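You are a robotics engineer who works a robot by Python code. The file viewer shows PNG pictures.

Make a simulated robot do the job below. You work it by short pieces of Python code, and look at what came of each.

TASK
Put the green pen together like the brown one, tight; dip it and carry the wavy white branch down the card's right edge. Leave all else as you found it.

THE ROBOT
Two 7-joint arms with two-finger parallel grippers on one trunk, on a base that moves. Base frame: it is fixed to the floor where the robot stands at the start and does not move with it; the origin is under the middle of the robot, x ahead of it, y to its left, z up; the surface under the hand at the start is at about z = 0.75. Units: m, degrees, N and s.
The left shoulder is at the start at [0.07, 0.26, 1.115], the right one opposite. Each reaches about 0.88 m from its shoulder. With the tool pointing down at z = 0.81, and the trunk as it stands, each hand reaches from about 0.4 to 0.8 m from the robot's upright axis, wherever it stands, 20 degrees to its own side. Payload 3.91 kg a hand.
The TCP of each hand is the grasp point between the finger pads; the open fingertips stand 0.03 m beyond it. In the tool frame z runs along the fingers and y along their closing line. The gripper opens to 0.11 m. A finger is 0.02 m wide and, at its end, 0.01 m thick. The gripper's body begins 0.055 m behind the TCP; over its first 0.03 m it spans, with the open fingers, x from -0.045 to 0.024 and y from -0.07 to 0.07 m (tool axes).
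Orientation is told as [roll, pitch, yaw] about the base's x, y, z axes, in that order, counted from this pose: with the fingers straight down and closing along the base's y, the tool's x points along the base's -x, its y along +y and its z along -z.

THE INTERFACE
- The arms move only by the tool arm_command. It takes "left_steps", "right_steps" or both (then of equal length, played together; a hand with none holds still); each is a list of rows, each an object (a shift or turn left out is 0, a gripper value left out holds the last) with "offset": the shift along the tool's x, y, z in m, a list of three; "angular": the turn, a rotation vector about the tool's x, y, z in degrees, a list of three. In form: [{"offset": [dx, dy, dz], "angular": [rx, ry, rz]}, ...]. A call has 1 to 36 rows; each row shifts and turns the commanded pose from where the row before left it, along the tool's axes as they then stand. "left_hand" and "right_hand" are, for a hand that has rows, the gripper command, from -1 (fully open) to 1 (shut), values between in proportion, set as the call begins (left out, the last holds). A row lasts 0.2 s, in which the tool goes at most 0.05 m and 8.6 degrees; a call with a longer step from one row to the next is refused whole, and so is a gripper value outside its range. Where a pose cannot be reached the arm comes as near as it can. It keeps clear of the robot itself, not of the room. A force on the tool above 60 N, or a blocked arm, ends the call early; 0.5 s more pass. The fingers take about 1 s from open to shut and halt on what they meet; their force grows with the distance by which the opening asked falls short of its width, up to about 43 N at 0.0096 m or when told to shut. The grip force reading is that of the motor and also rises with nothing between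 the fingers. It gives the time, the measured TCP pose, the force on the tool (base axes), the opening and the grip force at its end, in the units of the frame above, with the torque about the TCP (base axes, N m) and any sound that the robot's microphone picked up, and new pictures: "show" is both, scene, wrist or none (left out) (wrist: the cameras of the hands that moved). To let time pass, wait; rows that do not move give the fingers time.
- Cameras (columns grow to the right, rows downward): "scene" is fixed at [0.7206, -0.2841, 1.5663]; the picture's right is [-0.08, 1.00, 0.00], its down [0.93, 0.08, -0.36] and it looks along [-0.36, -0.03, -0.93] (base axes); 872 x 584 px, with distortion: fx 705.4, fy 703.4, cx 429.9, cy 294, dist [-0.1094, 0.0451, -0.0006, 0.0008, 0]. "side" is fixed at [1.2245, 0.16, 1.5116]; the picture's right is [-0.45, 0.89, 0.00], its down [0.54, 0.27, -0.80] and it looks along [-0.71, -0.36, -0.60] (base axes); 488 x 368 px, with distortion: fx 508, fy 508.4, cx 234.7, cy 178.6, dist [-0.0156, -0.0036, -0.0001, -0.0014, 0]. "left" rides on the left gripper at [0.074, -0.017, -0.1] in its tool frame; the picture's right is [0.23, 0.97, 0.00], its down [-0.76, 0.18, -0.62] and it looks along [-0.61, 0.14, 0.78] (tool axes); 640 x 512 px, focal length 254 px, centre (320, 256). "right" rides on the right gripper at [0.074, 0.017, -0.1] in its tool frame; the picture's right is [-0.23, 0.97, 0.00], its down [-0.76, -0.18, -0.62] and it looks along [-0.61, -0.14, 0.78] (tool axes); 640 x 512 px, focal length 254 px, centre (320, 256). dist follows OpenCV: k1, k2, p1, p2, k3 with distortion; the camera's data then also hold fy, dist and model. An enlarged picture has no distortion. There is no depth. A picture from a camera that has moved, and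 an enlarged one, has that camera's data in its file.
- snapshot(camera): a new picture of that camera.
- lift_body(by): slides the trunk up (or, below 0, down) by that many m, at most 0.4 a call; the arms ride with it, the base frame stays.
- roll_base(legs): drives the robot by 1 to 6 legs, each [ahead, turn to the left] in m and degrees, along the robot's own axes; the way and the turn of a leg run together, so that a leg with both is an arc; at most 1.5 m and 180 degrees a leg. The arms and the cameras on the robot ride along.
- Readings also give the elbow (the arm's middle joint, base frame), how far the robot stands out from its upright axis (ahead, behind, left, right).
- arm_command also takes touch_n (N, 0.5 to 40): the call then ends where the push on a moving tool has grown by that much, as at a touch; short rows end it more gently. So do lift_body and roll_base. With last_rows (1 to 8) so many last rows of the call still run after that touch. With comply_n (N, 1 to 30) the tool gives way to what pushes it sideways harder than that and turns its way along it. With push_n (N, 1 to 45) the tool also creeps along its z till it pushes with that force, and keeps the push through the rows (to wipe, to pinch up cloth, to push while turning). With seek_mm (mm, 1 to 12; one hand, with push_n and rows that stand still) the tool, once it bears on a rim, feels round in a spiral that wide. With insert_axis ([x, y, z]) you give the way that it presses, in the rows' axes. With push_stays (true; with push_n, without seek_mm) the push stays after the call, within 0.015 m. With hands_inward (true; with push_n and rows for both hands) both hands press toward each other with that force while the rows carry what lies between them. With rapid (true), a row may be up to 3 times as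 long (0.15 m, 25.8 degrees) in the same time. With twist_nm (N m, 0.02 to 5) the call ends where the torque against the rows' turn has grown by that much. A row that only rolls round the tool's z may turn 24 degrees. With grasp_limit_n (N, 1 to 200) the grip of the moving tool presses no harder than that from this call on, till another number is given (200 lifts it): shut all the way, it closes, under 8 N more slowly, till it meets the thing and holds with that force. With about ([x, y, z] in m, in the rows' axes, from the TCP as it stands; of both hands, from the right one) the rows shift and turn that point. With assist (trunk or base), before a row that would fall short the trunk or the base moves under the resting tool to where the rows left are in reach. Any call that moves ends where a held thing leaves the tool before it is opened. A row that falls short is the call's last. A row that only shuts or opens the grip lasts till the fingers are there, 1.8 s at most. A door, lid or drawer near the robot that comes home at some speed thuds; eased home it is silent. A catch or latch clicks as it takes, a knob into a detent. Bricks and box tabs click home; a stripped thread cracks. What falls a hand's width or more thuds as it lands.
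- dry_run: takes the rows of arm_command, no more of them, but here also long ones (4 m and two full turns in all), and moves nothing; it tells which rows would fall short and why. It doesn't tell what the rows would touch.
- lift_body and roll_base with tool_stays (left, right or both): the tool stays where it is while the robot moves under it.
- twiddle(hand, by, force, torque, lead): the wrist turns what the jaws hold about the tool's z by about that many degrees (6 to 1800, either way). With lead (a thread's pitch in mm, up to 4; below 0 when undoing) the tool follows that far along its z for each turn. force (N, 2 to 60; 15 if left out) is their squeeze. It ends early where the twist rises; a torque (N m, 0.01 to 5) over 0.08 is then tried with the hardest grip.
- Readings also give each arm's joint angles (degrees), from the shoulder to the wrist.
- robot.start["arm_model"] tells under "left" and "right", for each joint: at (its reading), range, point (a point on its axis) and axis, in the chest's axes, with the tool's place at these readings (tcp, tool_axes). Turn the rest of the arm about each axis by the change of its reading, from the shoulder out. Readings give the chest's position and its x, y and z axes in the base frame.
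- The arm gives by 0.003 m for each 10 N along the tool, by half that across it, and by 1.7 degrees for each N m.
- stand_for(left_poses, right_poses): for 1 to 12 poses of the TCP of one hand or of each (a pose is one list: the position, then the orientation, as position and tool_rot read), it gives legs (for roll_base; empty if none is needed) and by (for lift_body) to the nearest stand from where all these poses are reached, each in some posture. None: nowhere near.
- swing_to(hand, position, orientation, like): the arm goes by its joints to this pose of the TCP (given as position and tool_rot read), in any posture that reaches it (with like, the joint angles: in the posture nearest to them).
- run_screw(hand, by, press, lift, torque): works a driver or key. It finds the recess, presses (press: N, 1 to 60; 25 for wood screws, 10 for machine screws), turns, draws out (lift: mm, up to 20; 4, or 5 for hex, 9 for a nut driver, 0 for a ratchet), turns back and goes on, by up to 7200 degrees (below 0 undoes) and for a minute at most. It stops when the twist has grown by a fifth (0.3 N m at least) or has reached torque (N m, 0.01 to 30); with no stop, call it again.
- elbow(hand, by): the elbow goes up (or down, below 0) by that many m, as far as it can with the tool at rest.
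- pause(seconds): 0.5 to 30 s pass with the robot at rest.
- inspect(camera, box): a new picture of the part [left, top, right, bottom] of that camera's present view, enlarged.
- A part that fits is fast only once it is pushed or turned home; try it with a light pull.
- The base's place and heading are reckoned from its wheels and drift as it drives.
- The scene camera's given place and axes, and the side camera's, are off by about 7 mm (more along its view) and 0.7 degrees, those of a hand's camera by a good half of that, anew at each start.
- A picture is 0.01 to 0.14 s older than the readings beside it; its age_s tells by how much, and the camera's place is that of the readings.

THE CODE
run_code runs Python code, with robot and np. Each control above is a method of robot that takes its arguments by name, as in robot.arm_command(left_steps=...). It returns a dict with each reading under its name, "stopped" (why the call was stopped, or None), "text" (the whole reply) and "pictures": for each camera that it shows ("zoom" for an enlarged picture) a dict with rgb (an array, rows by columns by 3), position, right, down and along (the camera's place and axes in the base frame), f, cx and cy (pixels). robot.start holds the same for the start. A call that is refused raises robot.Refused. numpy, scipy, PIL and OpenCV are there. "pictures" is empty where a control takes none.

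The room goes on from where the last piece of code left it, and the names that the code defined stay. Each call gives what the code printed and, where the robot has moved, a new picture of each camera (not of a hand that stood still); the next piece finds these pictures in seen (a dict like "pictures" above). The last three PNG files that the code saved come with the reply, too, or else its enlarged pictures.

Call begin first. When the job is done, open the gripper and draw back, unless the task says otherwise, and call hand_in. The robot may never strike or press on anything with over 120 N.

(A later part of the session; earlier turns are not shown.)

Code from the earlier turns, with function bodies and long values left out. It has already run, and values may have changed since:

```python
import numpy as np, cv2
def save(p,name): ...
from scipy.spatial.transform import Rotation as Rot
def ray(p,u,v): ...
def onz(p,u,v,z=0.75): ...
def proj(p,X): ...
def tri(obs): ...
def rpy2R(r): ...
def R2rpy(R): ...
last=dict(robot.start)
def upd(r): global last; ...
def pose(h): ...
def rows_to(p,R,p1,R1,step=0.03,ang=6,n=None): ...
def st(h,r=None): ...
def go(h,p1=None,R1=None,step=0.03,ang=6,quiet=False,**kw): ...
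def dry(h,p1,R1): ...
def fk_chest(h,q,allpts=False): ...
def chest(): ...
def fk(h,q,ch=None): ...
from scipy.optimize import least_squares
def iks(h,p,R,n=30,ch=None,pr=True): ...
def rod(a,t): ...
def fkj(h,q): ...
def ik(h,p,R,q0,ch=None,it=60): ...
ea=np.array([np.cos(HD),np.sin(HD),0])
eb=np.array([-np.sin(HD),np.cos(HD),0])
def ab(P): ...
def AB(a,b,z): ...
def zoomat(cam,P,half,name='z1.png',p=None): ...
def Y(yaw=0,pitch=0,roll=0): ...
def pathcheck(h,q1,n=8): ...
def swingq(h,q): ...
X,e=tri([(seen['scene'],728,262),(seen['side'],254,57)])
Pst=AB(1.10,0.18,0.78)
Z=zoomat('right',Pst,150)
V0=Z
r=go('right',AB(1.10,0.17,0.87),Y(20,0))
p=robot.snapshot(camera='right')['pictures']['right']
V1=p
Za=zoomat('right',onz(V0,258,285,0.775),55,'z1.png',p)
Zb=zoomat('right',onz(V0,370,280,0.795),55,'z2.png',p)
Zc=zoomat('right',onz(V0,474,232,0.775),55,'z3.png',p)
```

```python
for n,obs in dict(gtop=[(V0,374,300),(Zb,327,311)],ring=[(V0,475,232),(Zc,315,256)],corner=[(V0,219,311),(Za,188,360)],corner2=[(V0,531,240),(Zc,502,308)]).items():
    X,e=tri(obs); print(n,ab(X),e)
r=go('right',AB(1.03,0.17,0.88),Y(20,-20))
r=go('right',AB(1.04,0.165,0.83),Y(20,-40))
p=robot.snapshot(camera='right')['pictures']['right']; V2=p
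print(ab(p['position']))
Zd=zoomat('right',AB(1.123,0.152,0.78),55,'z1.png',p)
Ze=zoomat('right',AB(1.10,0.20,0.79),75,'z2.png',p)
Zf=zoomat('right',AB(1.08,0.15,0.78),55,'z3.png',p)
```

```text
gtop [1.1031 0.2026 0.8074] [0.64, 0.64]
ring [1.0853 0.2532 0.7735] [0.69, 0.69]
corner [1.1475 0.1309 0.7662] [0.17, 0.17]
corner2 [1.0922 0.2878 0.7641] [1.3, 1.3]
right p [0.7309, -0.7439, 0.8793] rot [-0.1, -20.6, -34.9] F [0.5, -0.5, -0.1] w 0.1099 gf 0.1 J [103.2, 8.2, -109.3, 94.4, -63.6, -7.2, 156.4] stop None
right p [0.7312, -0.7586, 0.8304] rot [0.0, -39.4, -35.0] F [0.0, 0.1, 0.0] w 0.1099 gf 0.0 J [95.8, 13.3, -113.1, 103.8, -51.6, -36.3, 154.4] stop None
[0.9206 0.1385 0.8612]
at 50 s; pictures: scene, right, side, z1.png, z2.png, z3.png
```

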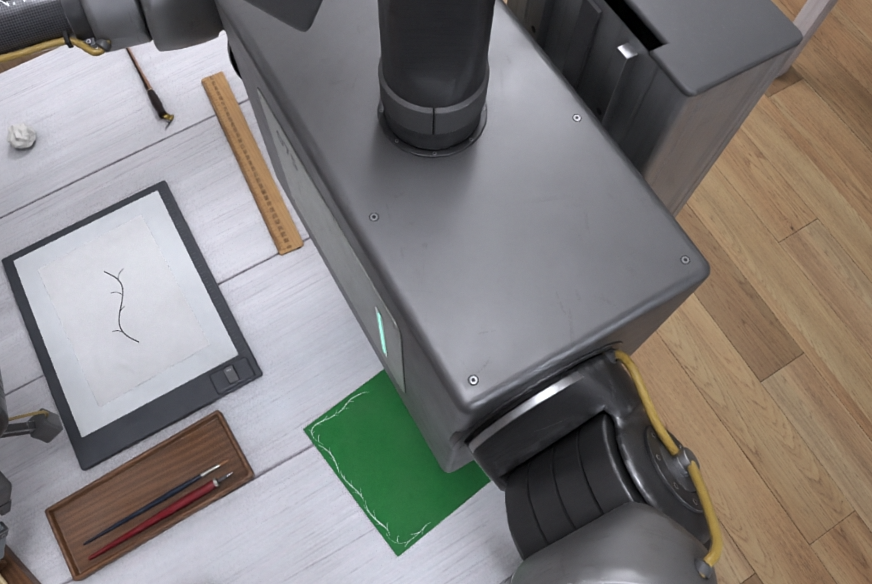

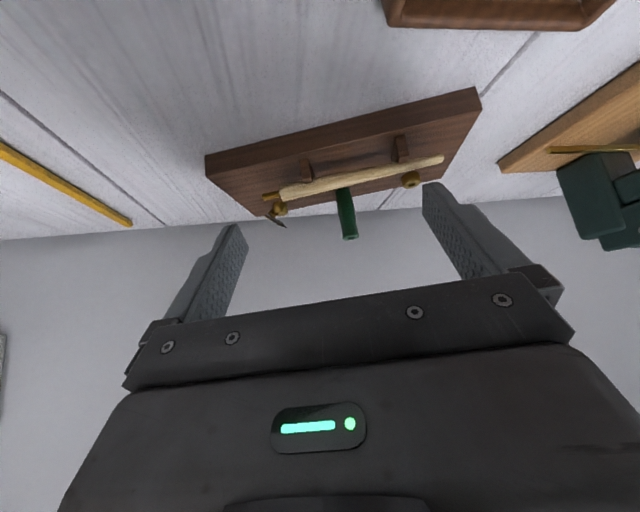

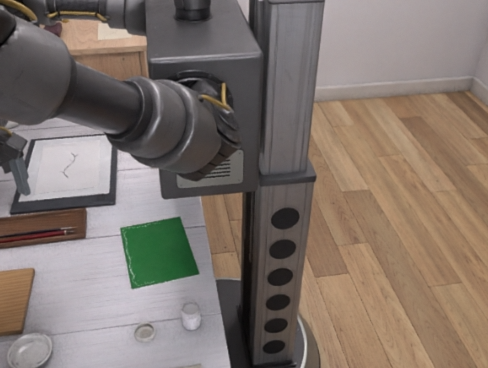

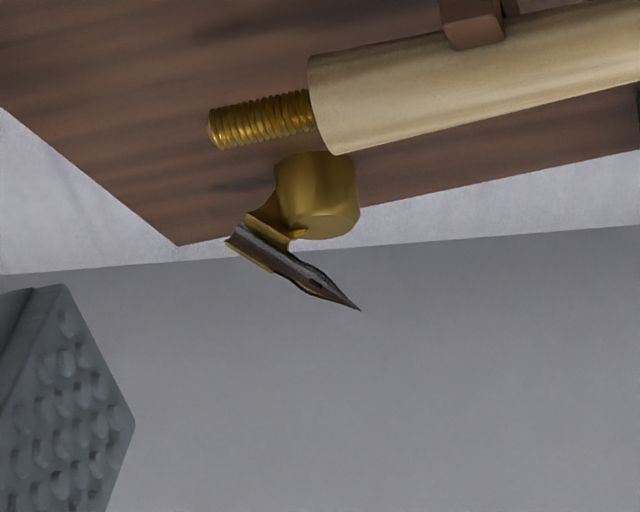

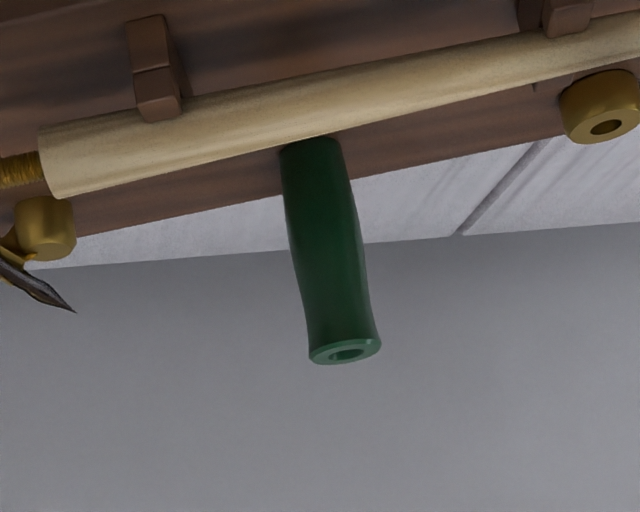

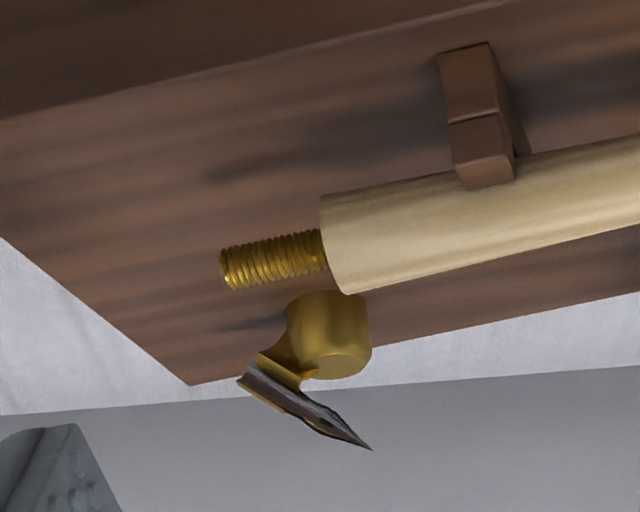

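```python
for n,obs in dict(tip=[(Za,347,276),(Zd,361,310)],corner=[(V0,219,311),(Za,188,360),(Zd,178,246)],gtop=[(V0,374,300),(Zb,327,311),(Ze,346,353)],ring=[(V0,475,232),(Zc,315,256),(Ze,606,127)],heel=[(Za,230,248),(Zd,226,241)]).items():
    X,e=tri(obs); print(n,ab(X),e)
print('far edge',ab(onz(V1,180,238)),ab(onz(V1,600,274)),ab(onz(V2,100,232)),ab(onz(V2,520,202)))
r=go('right',AB(0.98,0.10,0.93),Y(0,-30))
W1=robot.snapshot(camera='right')['pictures']['right']; save(W1,'z1.png')
r=go('right',AB(0.90,0.02,1.0),Y(20,-25))
W2=robot.snapshot(camera='right')['pictures']['right']; save(W2,'z2.png')
```

```text
tip [1.1171 0.156  0.7911] [0.33, 0.33]
corner [1.1467 0.1312 0.7674] [0.36, 0.05, 0.31]
gtop [1.1027 0.2025 0.8081] [0.54, 0.76, 0.21]
ring [1.0845 0.2527 0.7751] [0.54, 0.89, 0.36]
heel [1.1218 0.1388 0.7775] [0.21, 0.21]
far edge [1.1945 0.0335 0.75  ] [1.186  0.5119 0.75  ] [ 1.1986 -0.0251  0.75  ] [1.1995 0.4943 0.75  ]
right p [0.6882, -0.7526, 0.8798] rot [0.6, -35.1, -44.6] F [0.6, -0.1, 0.0] w 0.1099 gf 0.0 J [90.7, 16.3, -91.8, 110.3, -83.4, -34.6, 172.3] stop None
right p [0.6749, -0.7535, 0.8896] rot [1.0, -33.9, -43.9] F [0.2, 0.2, 0.0] w 0.1099 gf 0.0 J [91.9, 18.4, -90.6, 113.2, -84.2, -31.9, 172.3] stop None
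at 52 s; pictures: scene, right, side, z1.png, z2.png
```

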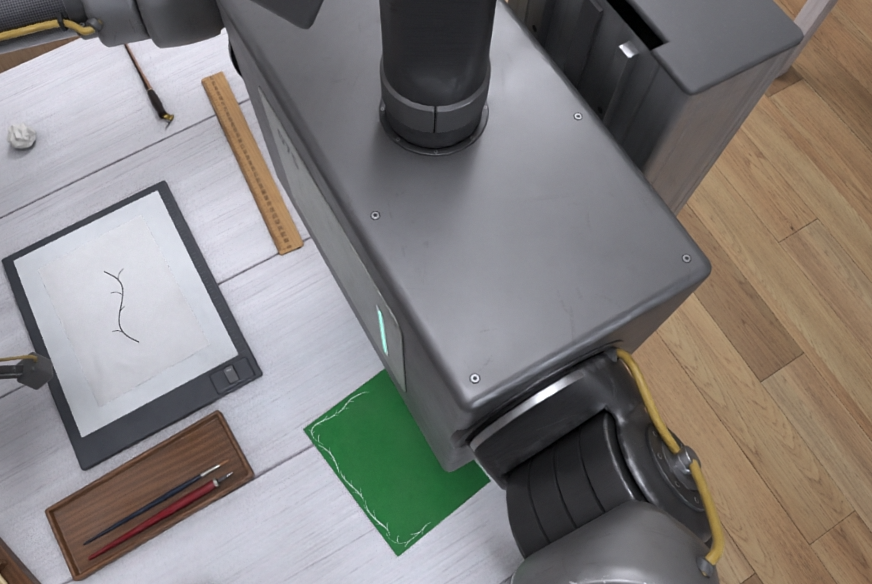

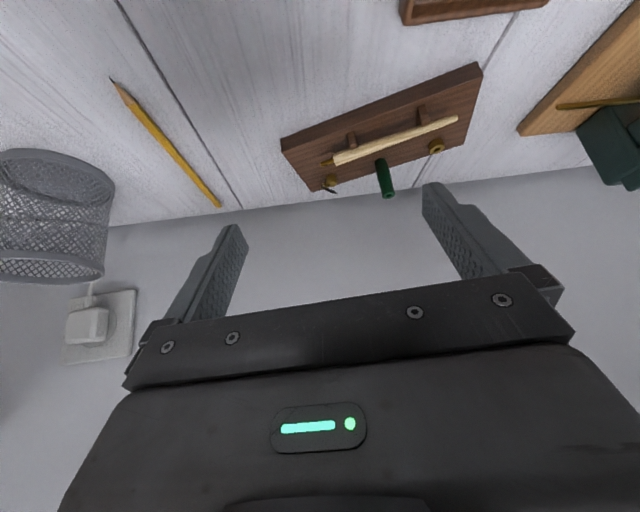

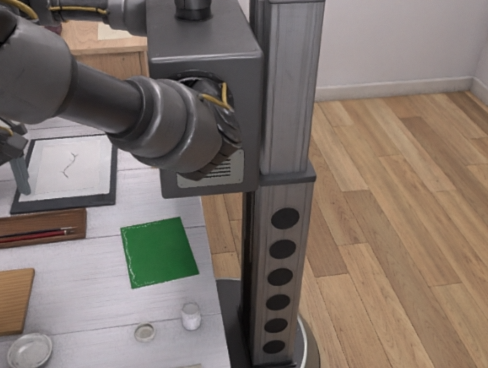

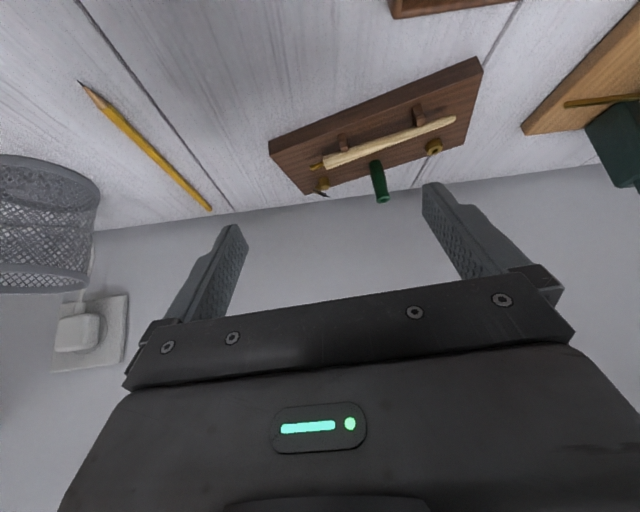

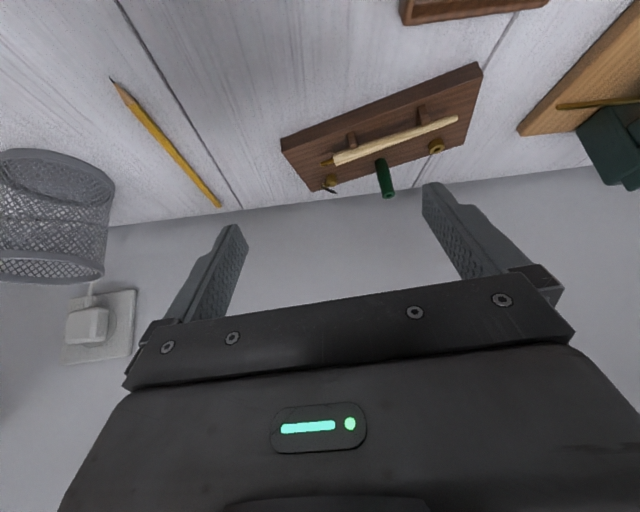

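```python
print(r['text'][:300])
def go(h,p1=None,R1=None,step=0.03,ang=6,quiet=False,**kw):
    p,R=pose(h)
    p1=p if p1 is None else np.array(p1,float)
    R1=R if R1 is None else (np.array(R1) if np.shape(R1)==(3,3) else rpy2R(R1))
    rows=rows_to(p,R,p1,R1,step,ang)
    for i in range(0,len(rows),36):
        r=upd(robot.arm_command(**{h+'_steps':rows[i:i+36]},**kw))
        if r['stopped']: break
    p,R=pose(h); e=np.linalg.norm(p-p1); a=np.degrees(np.linalg.norm(Rot.from_matrix(R.T@R1).as_rotvec()))
    r['ok']=e<0.004 and a<2 and not r['stopped']
    if not quiet or not r['ok']:
        print(h,'ab',ab(p),'rpy',last[h+'_tool_rot'],'F',last[h+'_ft_force'],'w',last[h+'_width'],'J',np.round(last[h+'_joint angles']).astype(int),'' if r['ok'] else f"SHORT {e*1000:.1f}mm {a:.1f}deg {r['stopped']}")
    extra(r)
    return r
KN=set(robot.start.keys())
def extra(r):
    for l in r['text'].split('\n'):
        if l.split(':')[0] not in KN and l.strip(): print('   >',l)
r=go('right',AB(0.98,0.12,0.92),Y(40,-25))
r=go('right',AB(0.93,0.08,1.0),Y(35,-25))
W3=robot.snapshot(camera='right')['pictures']['right']
```

```text
clock: 51.7
left_position: [0.8465, -0.4306, 1.0194]
left_tool_rot: [-0.4, 0.1, -94.7]
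left_ft_force: [-0.1, -0.7, -0.3]
left_ft_torque: [-0.03, 0.01, 0.01]
left_width: 0.1097
left_finger_force: 0.1
left_joint angles: [139.3, 35.6, -119.6, 133.6, -63.8, 29.5, 144.6]
left_elbow: [0.9695, -0.2235, 1.3
right ab [0.9787 0.1204 0.9212] rpy [-0.1, -24.7, -14.9] F [0.3, -0.3, -0.3] w 0.1099 J [102  24 -97 114 -68 -10 140] 
   > right joints allow a turn about the tool's z of: [30.0, -320.0]
right ab [0.9304 0.0796 0.999 ] rpy [0.0, -25.1, -19.9] F [0.4, 0.3, -0.4] w 0.1099 J [116  30 -96 128 -71  -1 155] 
   > right joints allow a turn about the tool's z of: [10.0, -320.0]
at 55 s; pictures: scene, right, side
```

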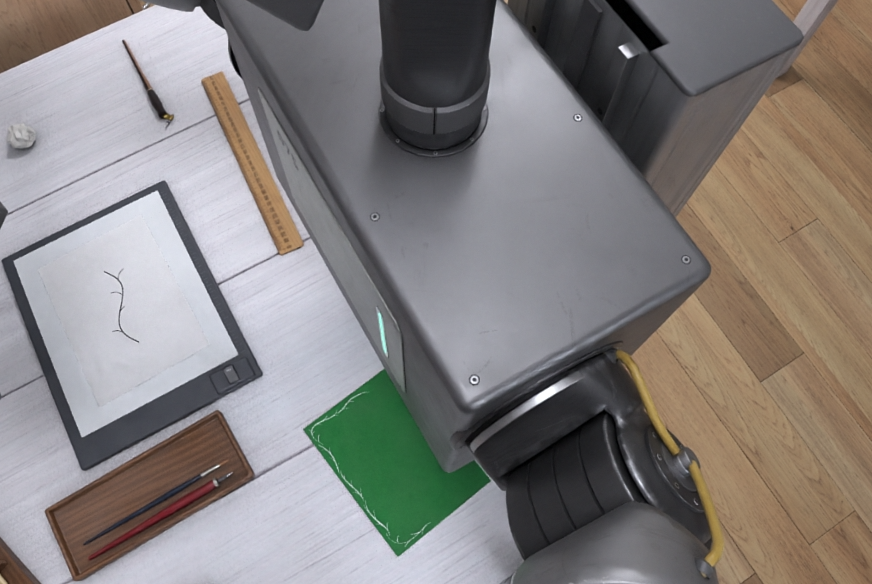

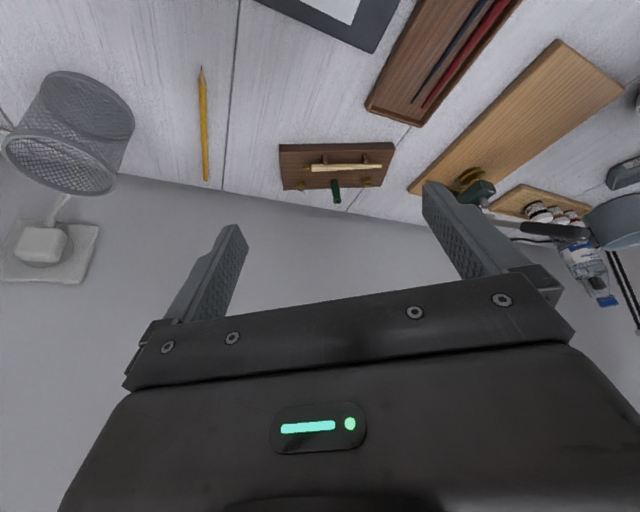

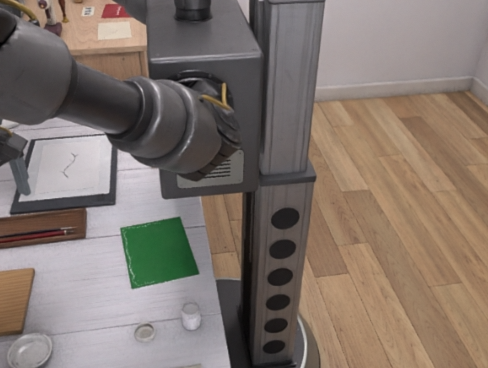

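```python
for obs in ([(W1,128,295),(W3,99,227)],[(W1,123,362),(W3,80,284)]):
    X,e=tri(obs); print('socket',ab(X),e)
Lp=robot.snapshot(camera='left')['pictures']['left']
X,e=tri([(W3,555,230),(Lp,352,281)]); print('handle',ab(X),e)
X,e=tri([(W3,522,227),(Lp,335,283)]); print('handle end',ab(X),e)
r=upd(robot.roll_base(legs=[[-0.33,0]])); print(r['stopped'],r['robot x, y, heading'],ab(np.array(r['chest position'])))
```

```text
socket [ 1.2195 -0.1153  0.8354] [2.23, 2.23]
socket [ 1.2239 -0.1166  0.9173] [1.04, 1.04]
handle [0.9598 0.4227 0.9136] [2.05, 2.05]
handle end [0.9758 0.3973 0.8974] [2.99, 2.99]
None [0.235, 0.0164, -54.8] [0.1217 0.204  1.1147]
at 57 s; pictures: scene, right, left, side
```

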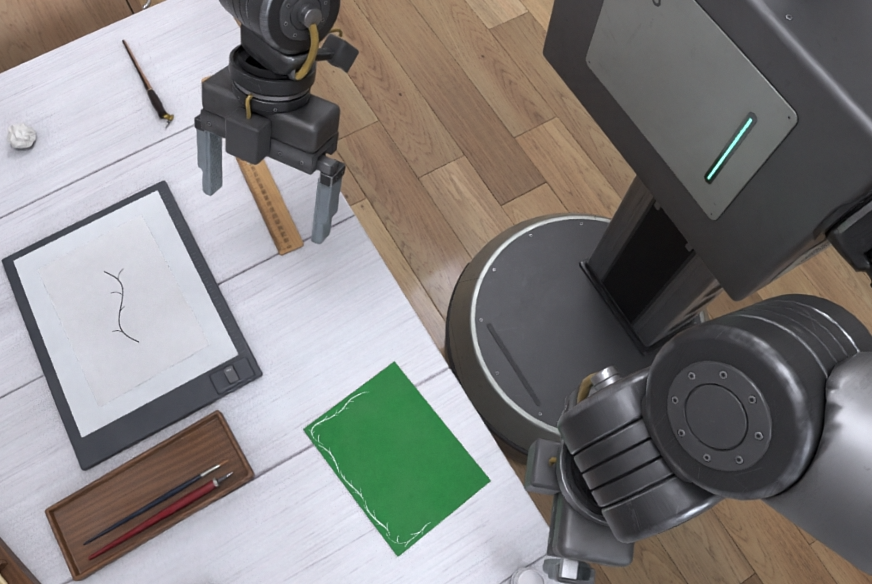

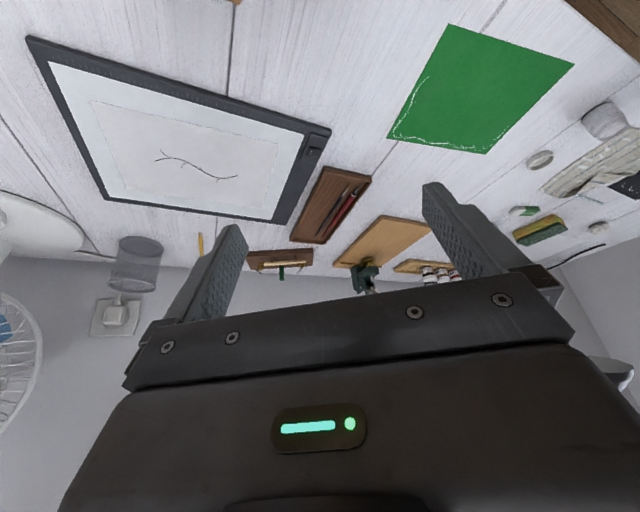

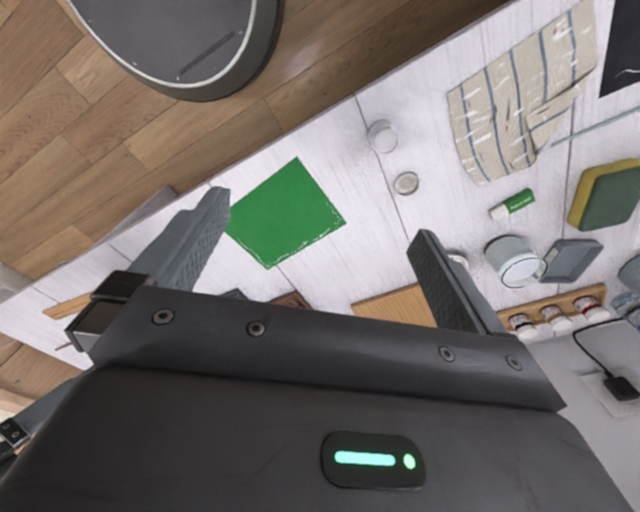

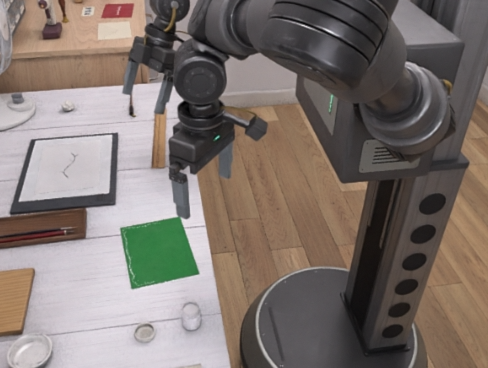

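```python
r=go('left',AB(0.50,0.62,1.02),Y(-20,0))
CC=AB(0.62,0.305,0.75)
def viewpose(h,target,yaw,pitch,roll,dist,uv=(320,130)):
    R=Y(yaw,pitch,roll); s=1 if h=='right' else -1
    cam=np.array([0.074,0.017*s,-0.1]); right=np.array([-0.23*s,0.97,0]);down=np.array([-0.76,-0.18*s,-0.62]);al=np.array([-0.61,-0.14*s,0.78])
    d=al+right*(uv[0]-320)/254.5+down*(uv[1]-256)/254.5; d/=np.linalg.norm(d)
    return target-R@(cam+d*dist),R
def shot(h):
    p=robot.snapshot(camera=h)['pictures'][h]; p['tcp']=pose(h); p['q']=np.array(last[h+'_joint angles']); return p
CAL={'right':[],'left':[]}
plan=[(30,-20,0,0.30),(30,0,0,0.24),(45,-25,0,0.22),(70,0,0,0.24),(70,-15,15,0.30),(100,0,0,0.23),(130,10,0,0.25),(160,10,0,0.24),(190,10,0,0.26),(230,5,0,0.24),(270,0,0,0.24)]
for yaw,pit,rol,d in plan:
    P,R=viewpose('right',CC,yaw,pit,rol,d)
    q,e,a,el=ik('right',P,R,[100,20,-100,100,-65,10,150-yaw]); print(ab(P),q.round(0),round(e,4),round(a,1))
```

```text
left ab [0.4969 0.621  1.019 ] rpy [-0.3, 0.0, -75.2] F [0.5, 0.8, -1.4] w 0.1097 J [ 151   59 -134  128  -82   29  129] 
   > left joints allow a turn about the tool's z of: [300.0, -40.0]
[0.5734 0.2743 0.9351] [110.  -5. -98. 107. -72.  -4. 172.] 0.0 1.4
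[0.6434 0.3116 0.8844] [ 104.  -20. -110.   60.  -74.   24.  142.] 0.0 0.0
[0.6084 0.2836 0.8658] [ 96.  -0. -99. 102. -67. -17. 146.] 0.0 0.0
[0.6337 0.3251 0.8844] [ 107.  -22. -114.   62.  -69.   28.  106.] 0.0 0.0
[0.6571 0.2517 0.9321] [ 105.    2. -104.   77.  -62.   31.  101.] 0.0 0.0
[0.6219 0.3314 0.8746] [ 106.  -23. -114.   64.  -68.   27.   79.] 0.0 0.0
[0.5946 0.344  0.8882] [ 110.  -23. -114.   66.  -75.   24.   54.] 0.0551 6.3
[0.5783 0.3266 0.8783] [ 110.  -23. -112.   81.  -69.   15.   35.] 0.001 0.1
[0.574  0.3021 0.8982] [ 113.  -15. -109.   93.  -66.   11.    9.] 0.0 0.0
[0.5927 0.2819 0.8818] [ 108.  -10. -109.   90.  -64.   14.  -39.] 0.0 0.0
[0.614  0.2814 0.8844] [ 109.  -14. -113.   79.  -66.   23.  -85.] 0.0 0.0
at 59 s; pictures: scene, left, side
```

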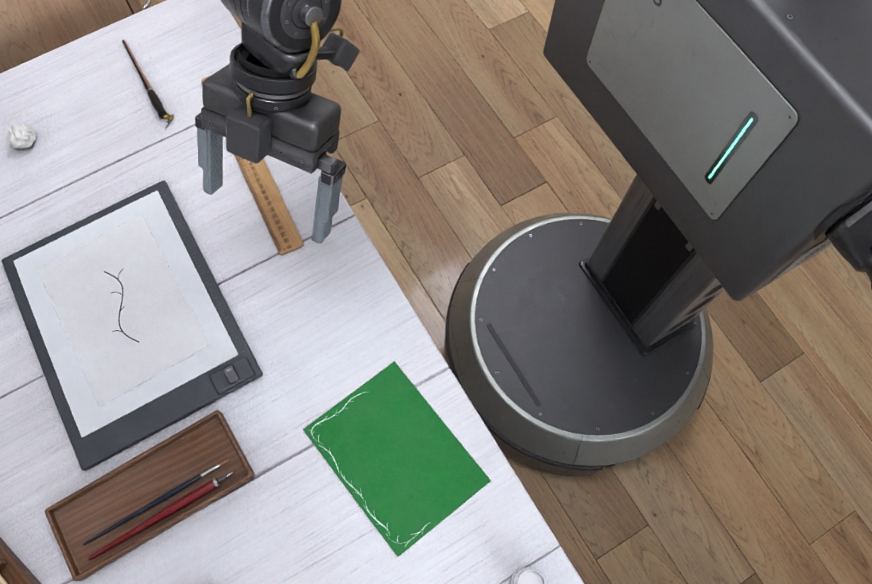

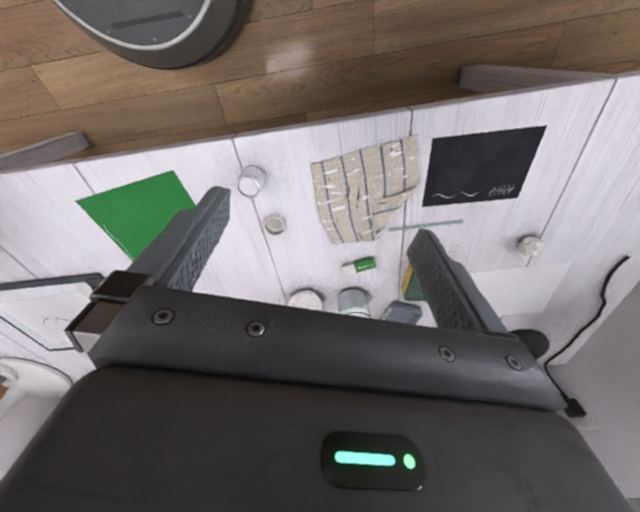

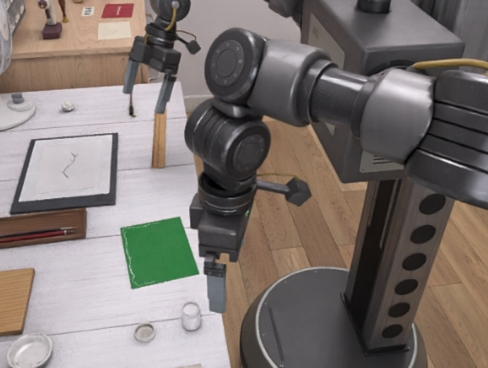

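```python
r=upd(robot.roll_base(legs=[[0,12]])); print(r['stopped'],r['robot x, y, heading'])
plan=[(50,-20,0,0.30),(40,0,0,0.24),(55,-25,0,0.22),(70,0,0,0.24),(70,-15,15,0.30),(100,0,0,0.22),(130,0,0,0.25),(160,5,0,0.24),(190,10,0,0.26),(230,5,0,0.22),(270,0,0,0.24),(250,10,-10,0.30),(150,0,10,0.28),(80,-10,-10,0.21)]
for yaw,pit,rol,d in plan:
    P,R=viewpose('right',CC,yaw,pit,rol,d)
    r=go('right',P,R,quiet=True,step=0.04,ang=8)
    CAL['right'].append(shot('right'))
    if r['stopped']: break
def mosaic(ims,cols=3,name='z1.png',scale=0.5):
    ims=[cv2.resize(i['rgb'] if isinstance(i,dict) else i,None,fx=scale,fy=scale,interpolation=cv2.INTER_AREA) for i in ims]
    while len(ims)%cols: ims.append(np.zeros_like(ims[0]))
    save(np.vstack([np.hstack(ims[i:i+cols]) for i in range(0,len(ims),cols)]),name)
mosaic([p['rgb'][:320] for p in CAL['right']],3)
```

```text
None [0.2285, 0.0196, -42.7]
   > right joints allow a turn about the tool's z of: [10.0, -330.0]
   > right joints allow a turn about the tool's z of: [30.0, -340.0]
   > right joints allow a turn about the tool's z of: [30.0, -320.0]
   > right joints allow a turn about the tool's z of: [60.0, -310.0]
   > right joints allow a turn about the tool's z of: [70.0, -300.0]
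   > right joints allow a turn about the tool's z of: [80.0, -280.0]
   > right joints allow a turn about the tool's z of: [110.0, -250.0]
   > right joints allow a turn about the tool's z of: [130.0, -140.0]
   > right joints allow a turn about the tool's z of: [150.0, -170.0]
   > right joints allow a turn about the tool's z of: [200.0, -150.0]
   > right joints allow a turn about the tool's z of: [250.0, -110.0]
   > right joints allow a turn about the tool's z of: [240.0, -120.0]
   > right joints allow a turn about the tool's z of: [140.0, -100.0]
   > right joints allow a turn about the tool's z of: [50.0, -310.0]
at 82 s; pictures: scene, right, left, side, z1.png
```

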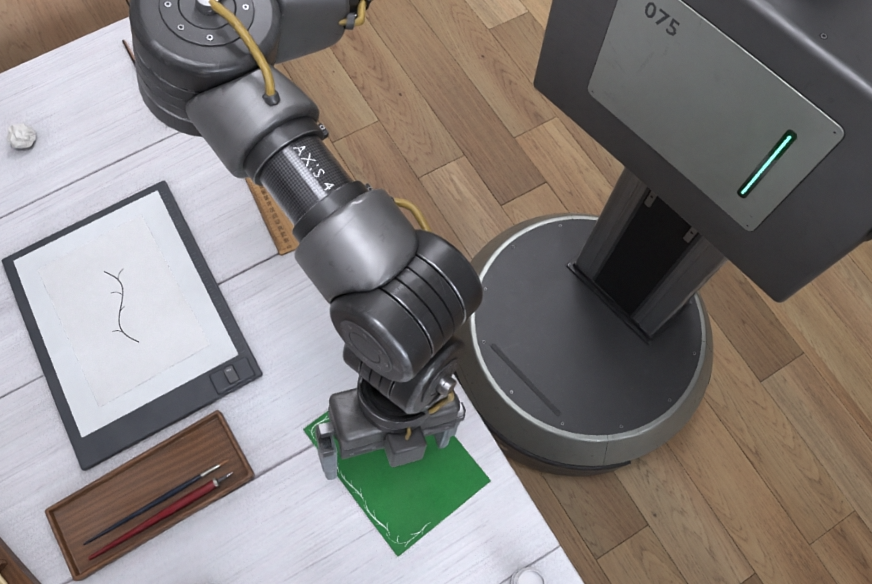

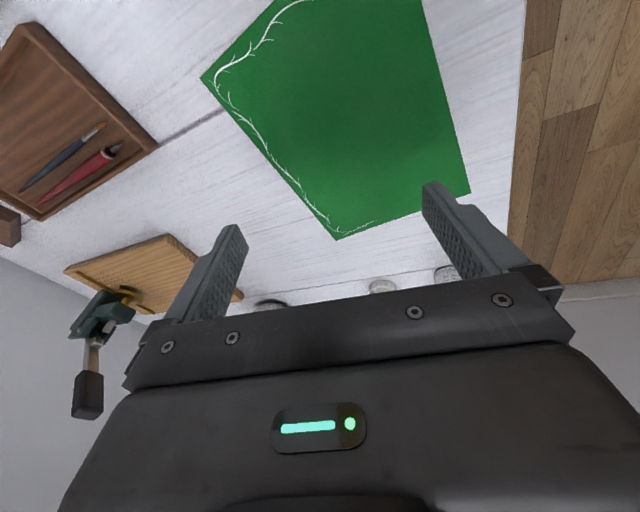

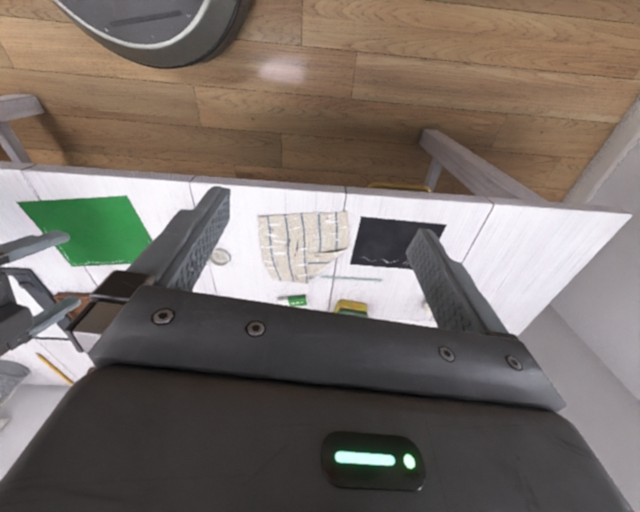

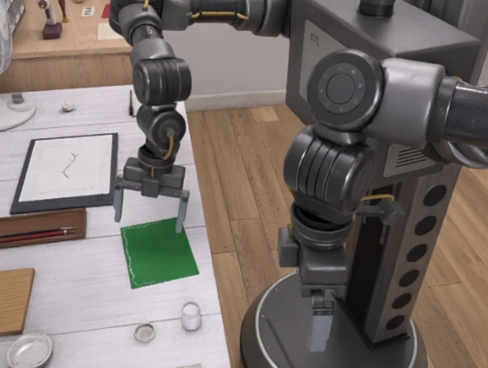

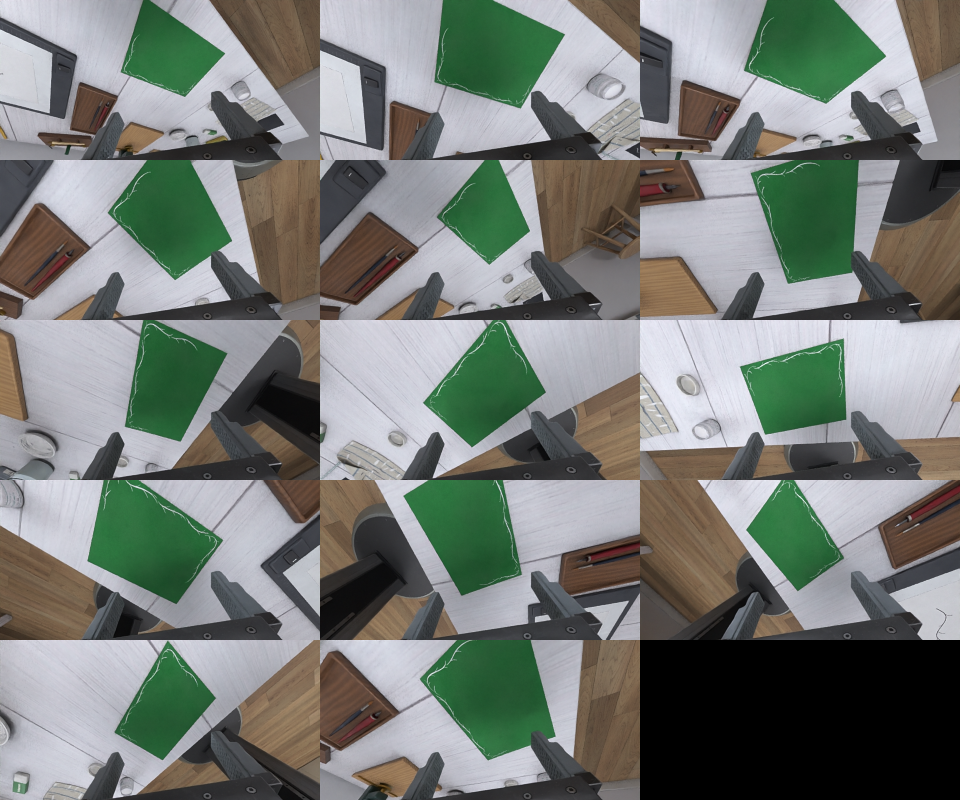

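```python
def extra(r):
    for l in r['text'].split('\n'):
        if l.split(':')[0] not in KN and l.strip() and 'joints allow' not in l: print('   >',l)
r=go('right',AB(0.62,0.15,0.95),Y(60,-10),quiet=True)
r=go('right',AB(0.62,-0.08,1.0),Y(45,0))
plan=[(-40,-20,0,0.30),(-30,0,0,0.24),(-45,-25,0,0.22),(-60,0,0,0.24),(-60,-15,-15,0.30),(-90,0,0,0.22),(-120,0,0,0.25),(-150,5,0,0.24),(-180,10,0,0.26),(-220,5,0,0.22),(-260,0,0,0.24),(-240,10,10,0.30),(-140,0,-10,0.28),(-70,-10,10,0.21)]
r=go('left',AB(0.58,0.45,1.0),Y(-40,-10))
for yaw,pit,rol,d in plan:
    P,R=viewpose('left',CC,yaw,pit,rol,d)
    r=go('left',P,R,quiet=True,step=0.04,ang=8)
    CAL['left'].append(shot('left'))
    if r['stopped']: break
mosaic([p['rgb'][:320] for p in CAL['left']],3)
```

```text
right ab [ 0.6187 -0.0795  1.0004] rpy [-0.4, -0.1, -10.1] F [0.7, -0.3, -0.4] w 0.1099 J [ 138   52 -128  122  -78   25  120] 
left ab [0.5816 0.4491 1.0017] rpy [0.3, -9.7, -94.9] F [0.1, 0.2, 0.0] w 0.1097 J [ 128   23 -118  112  -58   22  128]
at 111 s; pictures: scene, right, left, side, z1.png
```

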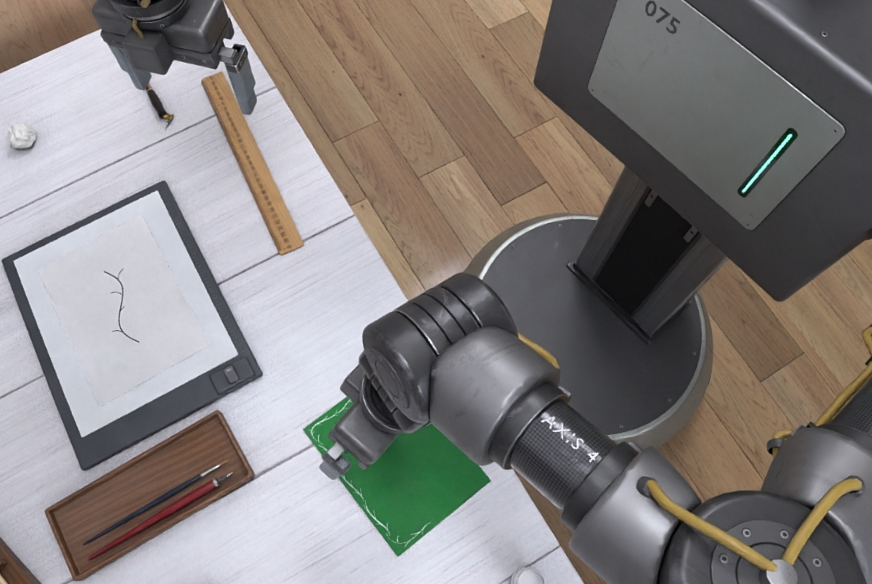

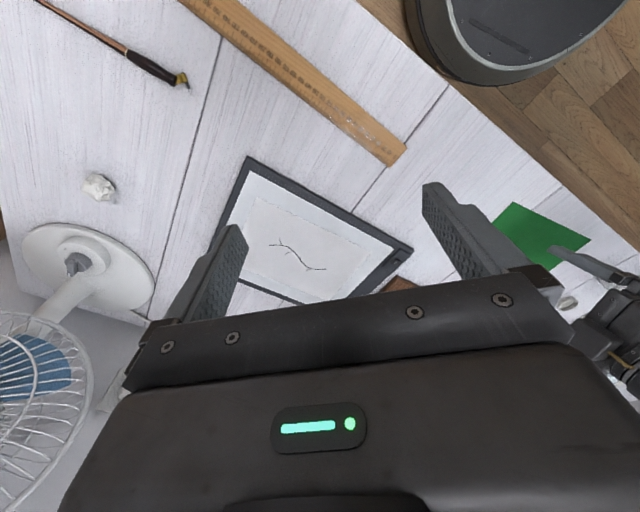

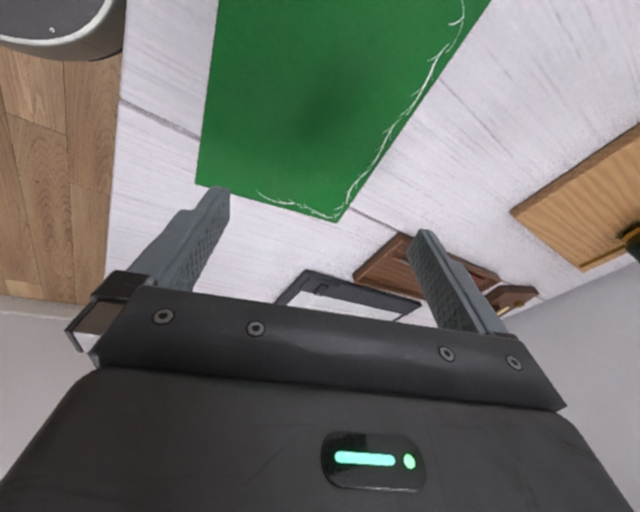

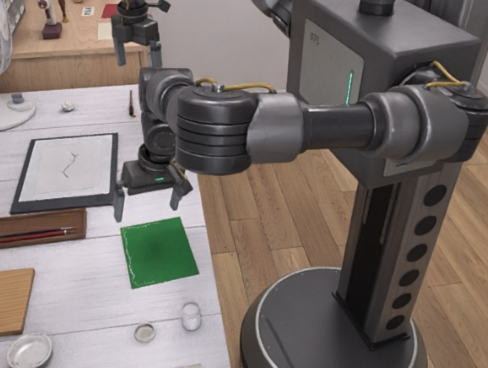

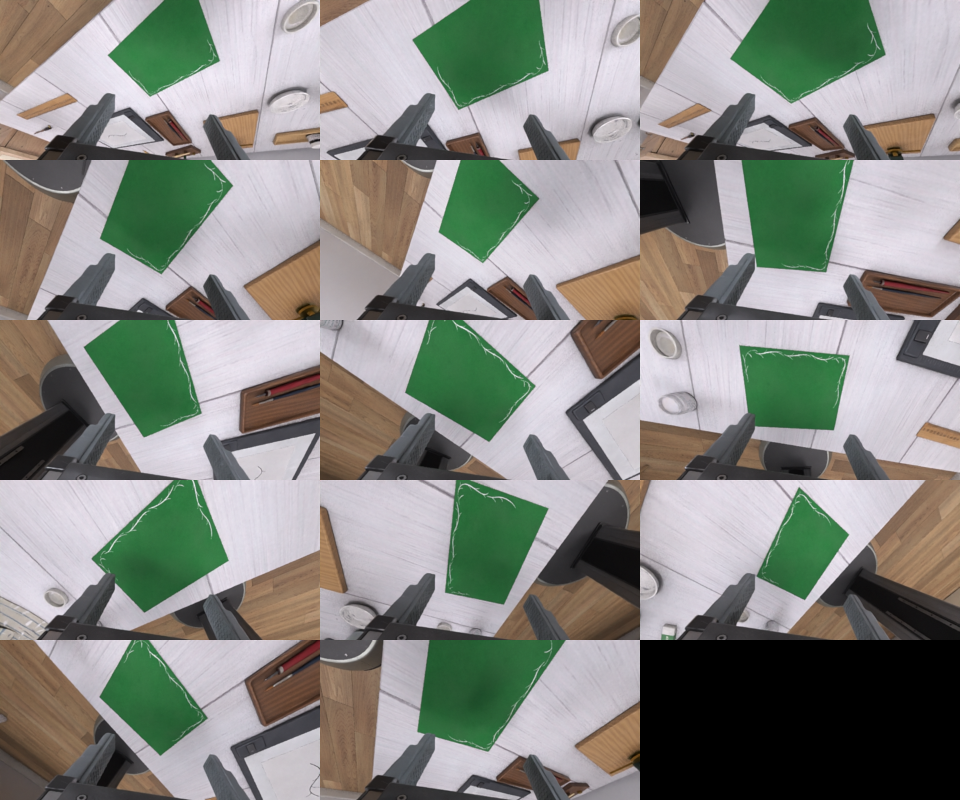

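```python
from scipy import ndimage as ndi
def card_edge_pts(p):
    im=p['rgb'].astype(np.float32); r,g,b=im[...,0],im[...,1],im[...,2]
    m=((g-r>25)&(g-b>20)).astype(np.uint8)
    n,lab,stt,_=cv2.connectedComponentsWithStats(cv2.morphologyEx(m,cv2.MORPH_CLOSE,np.ones((5,5),np.uint8)))
    k=1+np.argmax(stt[1:,4]); m=(lab==k).astype(np.uint8)
    c=max(cv2.findContours(m,cv2.RETR_EXTERNAL,cv2.CHAIN_APPROX_NONE)[0],key=len)[:,0,:].astype(float)
    out=[];N=len(c);H,W=m.shape;ts=np.linspace(-3.5,3.5,29)
    for i in range(0,N,3):
        t=c[(i+6)%N]-c[i-6]; L=np.linalg.norm(t)
        if L<9: continue
        nn=np.array([-t[1],t[0]])/L; q=c[i]
        if q[0]<6 or q[1]<6 or q[0]>W-7 or q[1]>H-7: continue
        xy=q[None]+ts[:,None]*nn[None]
        pr=ndi.map_coordinates(r,[xy[:,1],xy[:,0]],order=1)
        if pr[0]>pr[-1]: pr=pr[::-1]; xy=xy[::-1]
        lo,hi=pr[:4].mean(),pr[-4:].mean()
        if hi<135 or lo>75 or np.ptp(pr[:7])>18: continue
        th=(lo+hi)/2; j=np.where((pr[:-1]<th)&(pr[1:]>=th))[0]
        if len(j)!=1: continue
        j=j[0]; out.append(xy[j]+(xy[j+1]-xy[j])*(th-pr[j])/(pr[j+1]-pr[j]))
    return np.array(out)
def camRT(p):
    C=np.array([p['right'],p['down'],p['along']],float).T
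    U,_,Vt=np.linalg.svd(C); return np.array(p['position'],float),U@Vt
def corr(p,d):
    o,C=camRT(p); q=dict(p); C2=C@Rot.from_rotvec(d[3:6]).as_matrix()
    q['position']=o+C@d[:3]; q['right'],q['down'],q['along']=C2.T; return q
def backproj(p,uv,z):
    o,C=camRT(p); D=np.c_[(uv[:,0]-p['cx'])/p['f'],(uv[:,1]-p['cy'])/p['f'],np.ones(len(uv))]@C.T
    return o+D*((z-o[2])/D[:,2])[:,None]
def card_res(p,uv,c):
    X=backproj(p,uv,c[5])[:,:2]-c[:2]; u=X@[np.cos(c[2]),np.sin(c[2])]; v=X@[-np.sin(c[2]),np.cos(c[2])]
    return np.maximum(np.abs(u)-c[3]/2,np.abs(v)-c[4]/2)
for h in CAL:
    for p in CAL[h]: p['ep']=card_edge_pts(p)
c0=np.array([CC[0],CC[1],np.radians(-47),0.13,0.18,0.75])
DEL={}
for h in CAL:
    def f(x): return np.concatenate([card_res(corr(p,x[:6]),p['ep'],x[6:])*1000 for p in CAL[h]])
    s=least_squares(f,np.r_[np.zeros(6),c0],loss='soft_l1',f_scale=0.5,x_scale=0.001)
    x=s.x; DEL[h]=x[:6]
    print(h,'dt mm',x[:3]*1000,'drot deg',np.degrees(x[3:6]),'card',x[6:8],np.degrees(x[8]),x[9:])
    print('  rms per view',[round(float(np.sqrt(np.mean(np.clip(card_res(corr(p,x[:6]),p['ep'],x[6:])*1000,-2,2)**2))),2) for p in CAL[h]],[len(p['ep']) for p in CAL[h]])
```

```text
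right dt mm [-5.1538 -2.5723 -7.4329] drot deg [-0.9687  0.3524 -0.4528] card [ 0.6048 -0.314 ] -45.70350869011476 [0.1339 0.1796 0.7524]
  rms per view [1.13, 1.37, 0.6, 0.63, 0.49, 0.44, 0.8, 0.92, 0.93, 0.51, 0.6, 0.34, 0.34, 0.36] [121, 166, 137, 133, 115, 168, 179, 167, 202, 199, 154, 126, 145, 144]
left dt mm [-3.7758 -3.3242 -3.2448] drot deg [-0.3136  1.0834 -1.5771] card [ 0.6044 -0.3154] -44.27386262975421 [0.1337 0.1798 0.7509]
  rms per view [1.07, 0.88, 0.95, 0.7, 0.6, 0.84, 0.88, 1.19, 0.66, 0.53, 0.7, 0.48, 0.36, 0.37] [103, 141, 120, 130, 104, 142, 152, 171, 187, 186, 187, 132, 132, 126]
at 111 s; pictures: none, as the robot has not moved
```

```python
CH_CAL=chest()
def jcorr(p,h,dq,ch):
    c,C=ch; P,R,J,Pt=p.setdefault('_fk',fkj(h,p['q']))
    tw=J@dq; dp=C@tw[:3]; dr=C@tw[3:]; Rr=cv2.Rodrigues(dr)[0]
    o,Cc=camRT(p); T=p['tcp'][0]; q=dict(p)
    q['position']=T+dp+Rr@(o-T); q['right'],q['down'],q['along']=(Rr@Cc).T
    return q
def fitall(usej=True,usef=False,sj=0.5):
    def views(x):
        for i,h in enumerate(('right','left')):
            y=x[6+14*i:6+14*(i+1)]
            for p in CAL[h]:
                q=jcorr(p,h,y[6:13]*usej,CH_CAL); q=corr(q,y[:6]); q['f']=p['f']*(1+y[13]*usef)
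                yield h,q
    def f(x):
        r=[card_res(q,q['ep'],x[:6])*1000/np.sqrt(len(q['ep'])/8)/0.3 for h,q in views(x)]
        for i in range(2):
            y=x[6+14*i:6+14*(i+1)]; r.append(np.degrees(y[6:13])/sj); r.append([y[13]/0.01])
        return np.concatenate(r)
    x0=np.r_[c0,DEL['right'],np.zeros(8),DEL['left'],np.zeros(8)]; x0[:6]=[0.6046,-0.3147,np.radians(-45),0.1338,0.1797,0.751]
    s=least_squares(f,x0,x_scale=0.001,max_nfev=15); x=s.x
    print('cost',s.cost,'card',x[:2],np.degrees(x[2]),x[3:6])
    for i,h in enumerate(('right','left')):
        y=x[6+14*i:6+14*(i+1)]; print(h,y[:3]*1000,np.degrees(y[3:6]),'dq',np.degrees(y[6:13]).round(2),'df',y[13])
    print([round(float(np.sqrt(np.mean(np.clip(card_res(q,q['ep'],x[:6])*1000,-2,2)**2))),2) for h,q in views(x)])
    return x
xa=fitall(True,False); xb=fitall(True,True); xc=fitall(False,True)
```

```text
cost 534.4940814748204 card [ 0.6018 -0.3105] -45.392794062559894 [0.1337 0.1797 0.7479]
right [-5.0519 -2.9419 -7.3695] [-1.0146  0.4326 -0.5755] dq [-0.62  0.05  0.03  0.08  0.12 -0.02 -0.11] df 6.01573866931755e-21
left [-3.9409 -3.9156 -4.4296] [-0.575   0.6439 -0.6224] dq [-0.36 -0.18 -0.09  0.36 -0.07 -0.05  0.26] df 0.0
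[0.82, 1.2, 0.64, 0.65, 0.56, 0.37, 0.75, 0.97, 0.81, 0.54, 0.57, 0.23, 0.55, 0.35, 0.67, 0.6, 0.31, 0.58, 0.66, 0.89, 0.75, 1.05, 0.3, 0.51, 0.67, 0.31, 0.33, 0.46]
cost 530.0345997798496 card [ 0.6016 -0.3106] -45.49109907474418 [0.1335 0.1794 0.7477]
right [-5.0593 -2.616  -8.1945] [-0.8839  0.4068 -0.507 ] dq [-0.64  0.07  0.02  0.08  0.12 -0.01 -0.12] df 0.007411186284118999
left [-3.9129 -4.2477 -3.6433] [-0.6128  0.6136 -0.5655] dq [-0.38 -0.22 -0.1   0.35 -0.06 -0.06  0.25] df -0.0025711858104264292
[0.8, 1.18, 0.66, 0.66, 0.56, 0.38, 0.74, 0.98, 0.81, 0.53, 0.58, 0.24, 0.51, 0.31, 0.69, 0.59, 0.33, 0.59, 0.64, 0.88, 0.75, 1.04, 0.31, 0.52, 0.66, 0.32, 0.32, 0.46]
cost 851.7957272144579 card [ 0.6047 -0.3147] -45.13894897251894 [0.1336 0.1795 0.752 ]
right [-6.7436 -2.7143 -7.6107] [-0.8576  0.8277 -0.7208] dq [ 0.  0.  0. -0. -0. -0. -0.] df 0.006303477885439107
left [-4.3889 -3.639  -2.273 ] [-0.5338  0.7536 -0.7853] dq [0. 0. 0. 0. 0. 0. 0.] df -0.011187817866957507
[1.04, 1.43, 0.67, 0.67, 0.56, 0.48, 1.05, 1.16, 0.88, 0.97, 0.29, 0.52, 0.33, 0.33, 0.88, 0.41, 0.83, 0.43, 0.86, 0.91, 0.86, 0.95, 0.83, 0.9, 1.22, 1.23, 0.35, 0.4]
at 111 s; pictures: none, as the robot has not moved
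```

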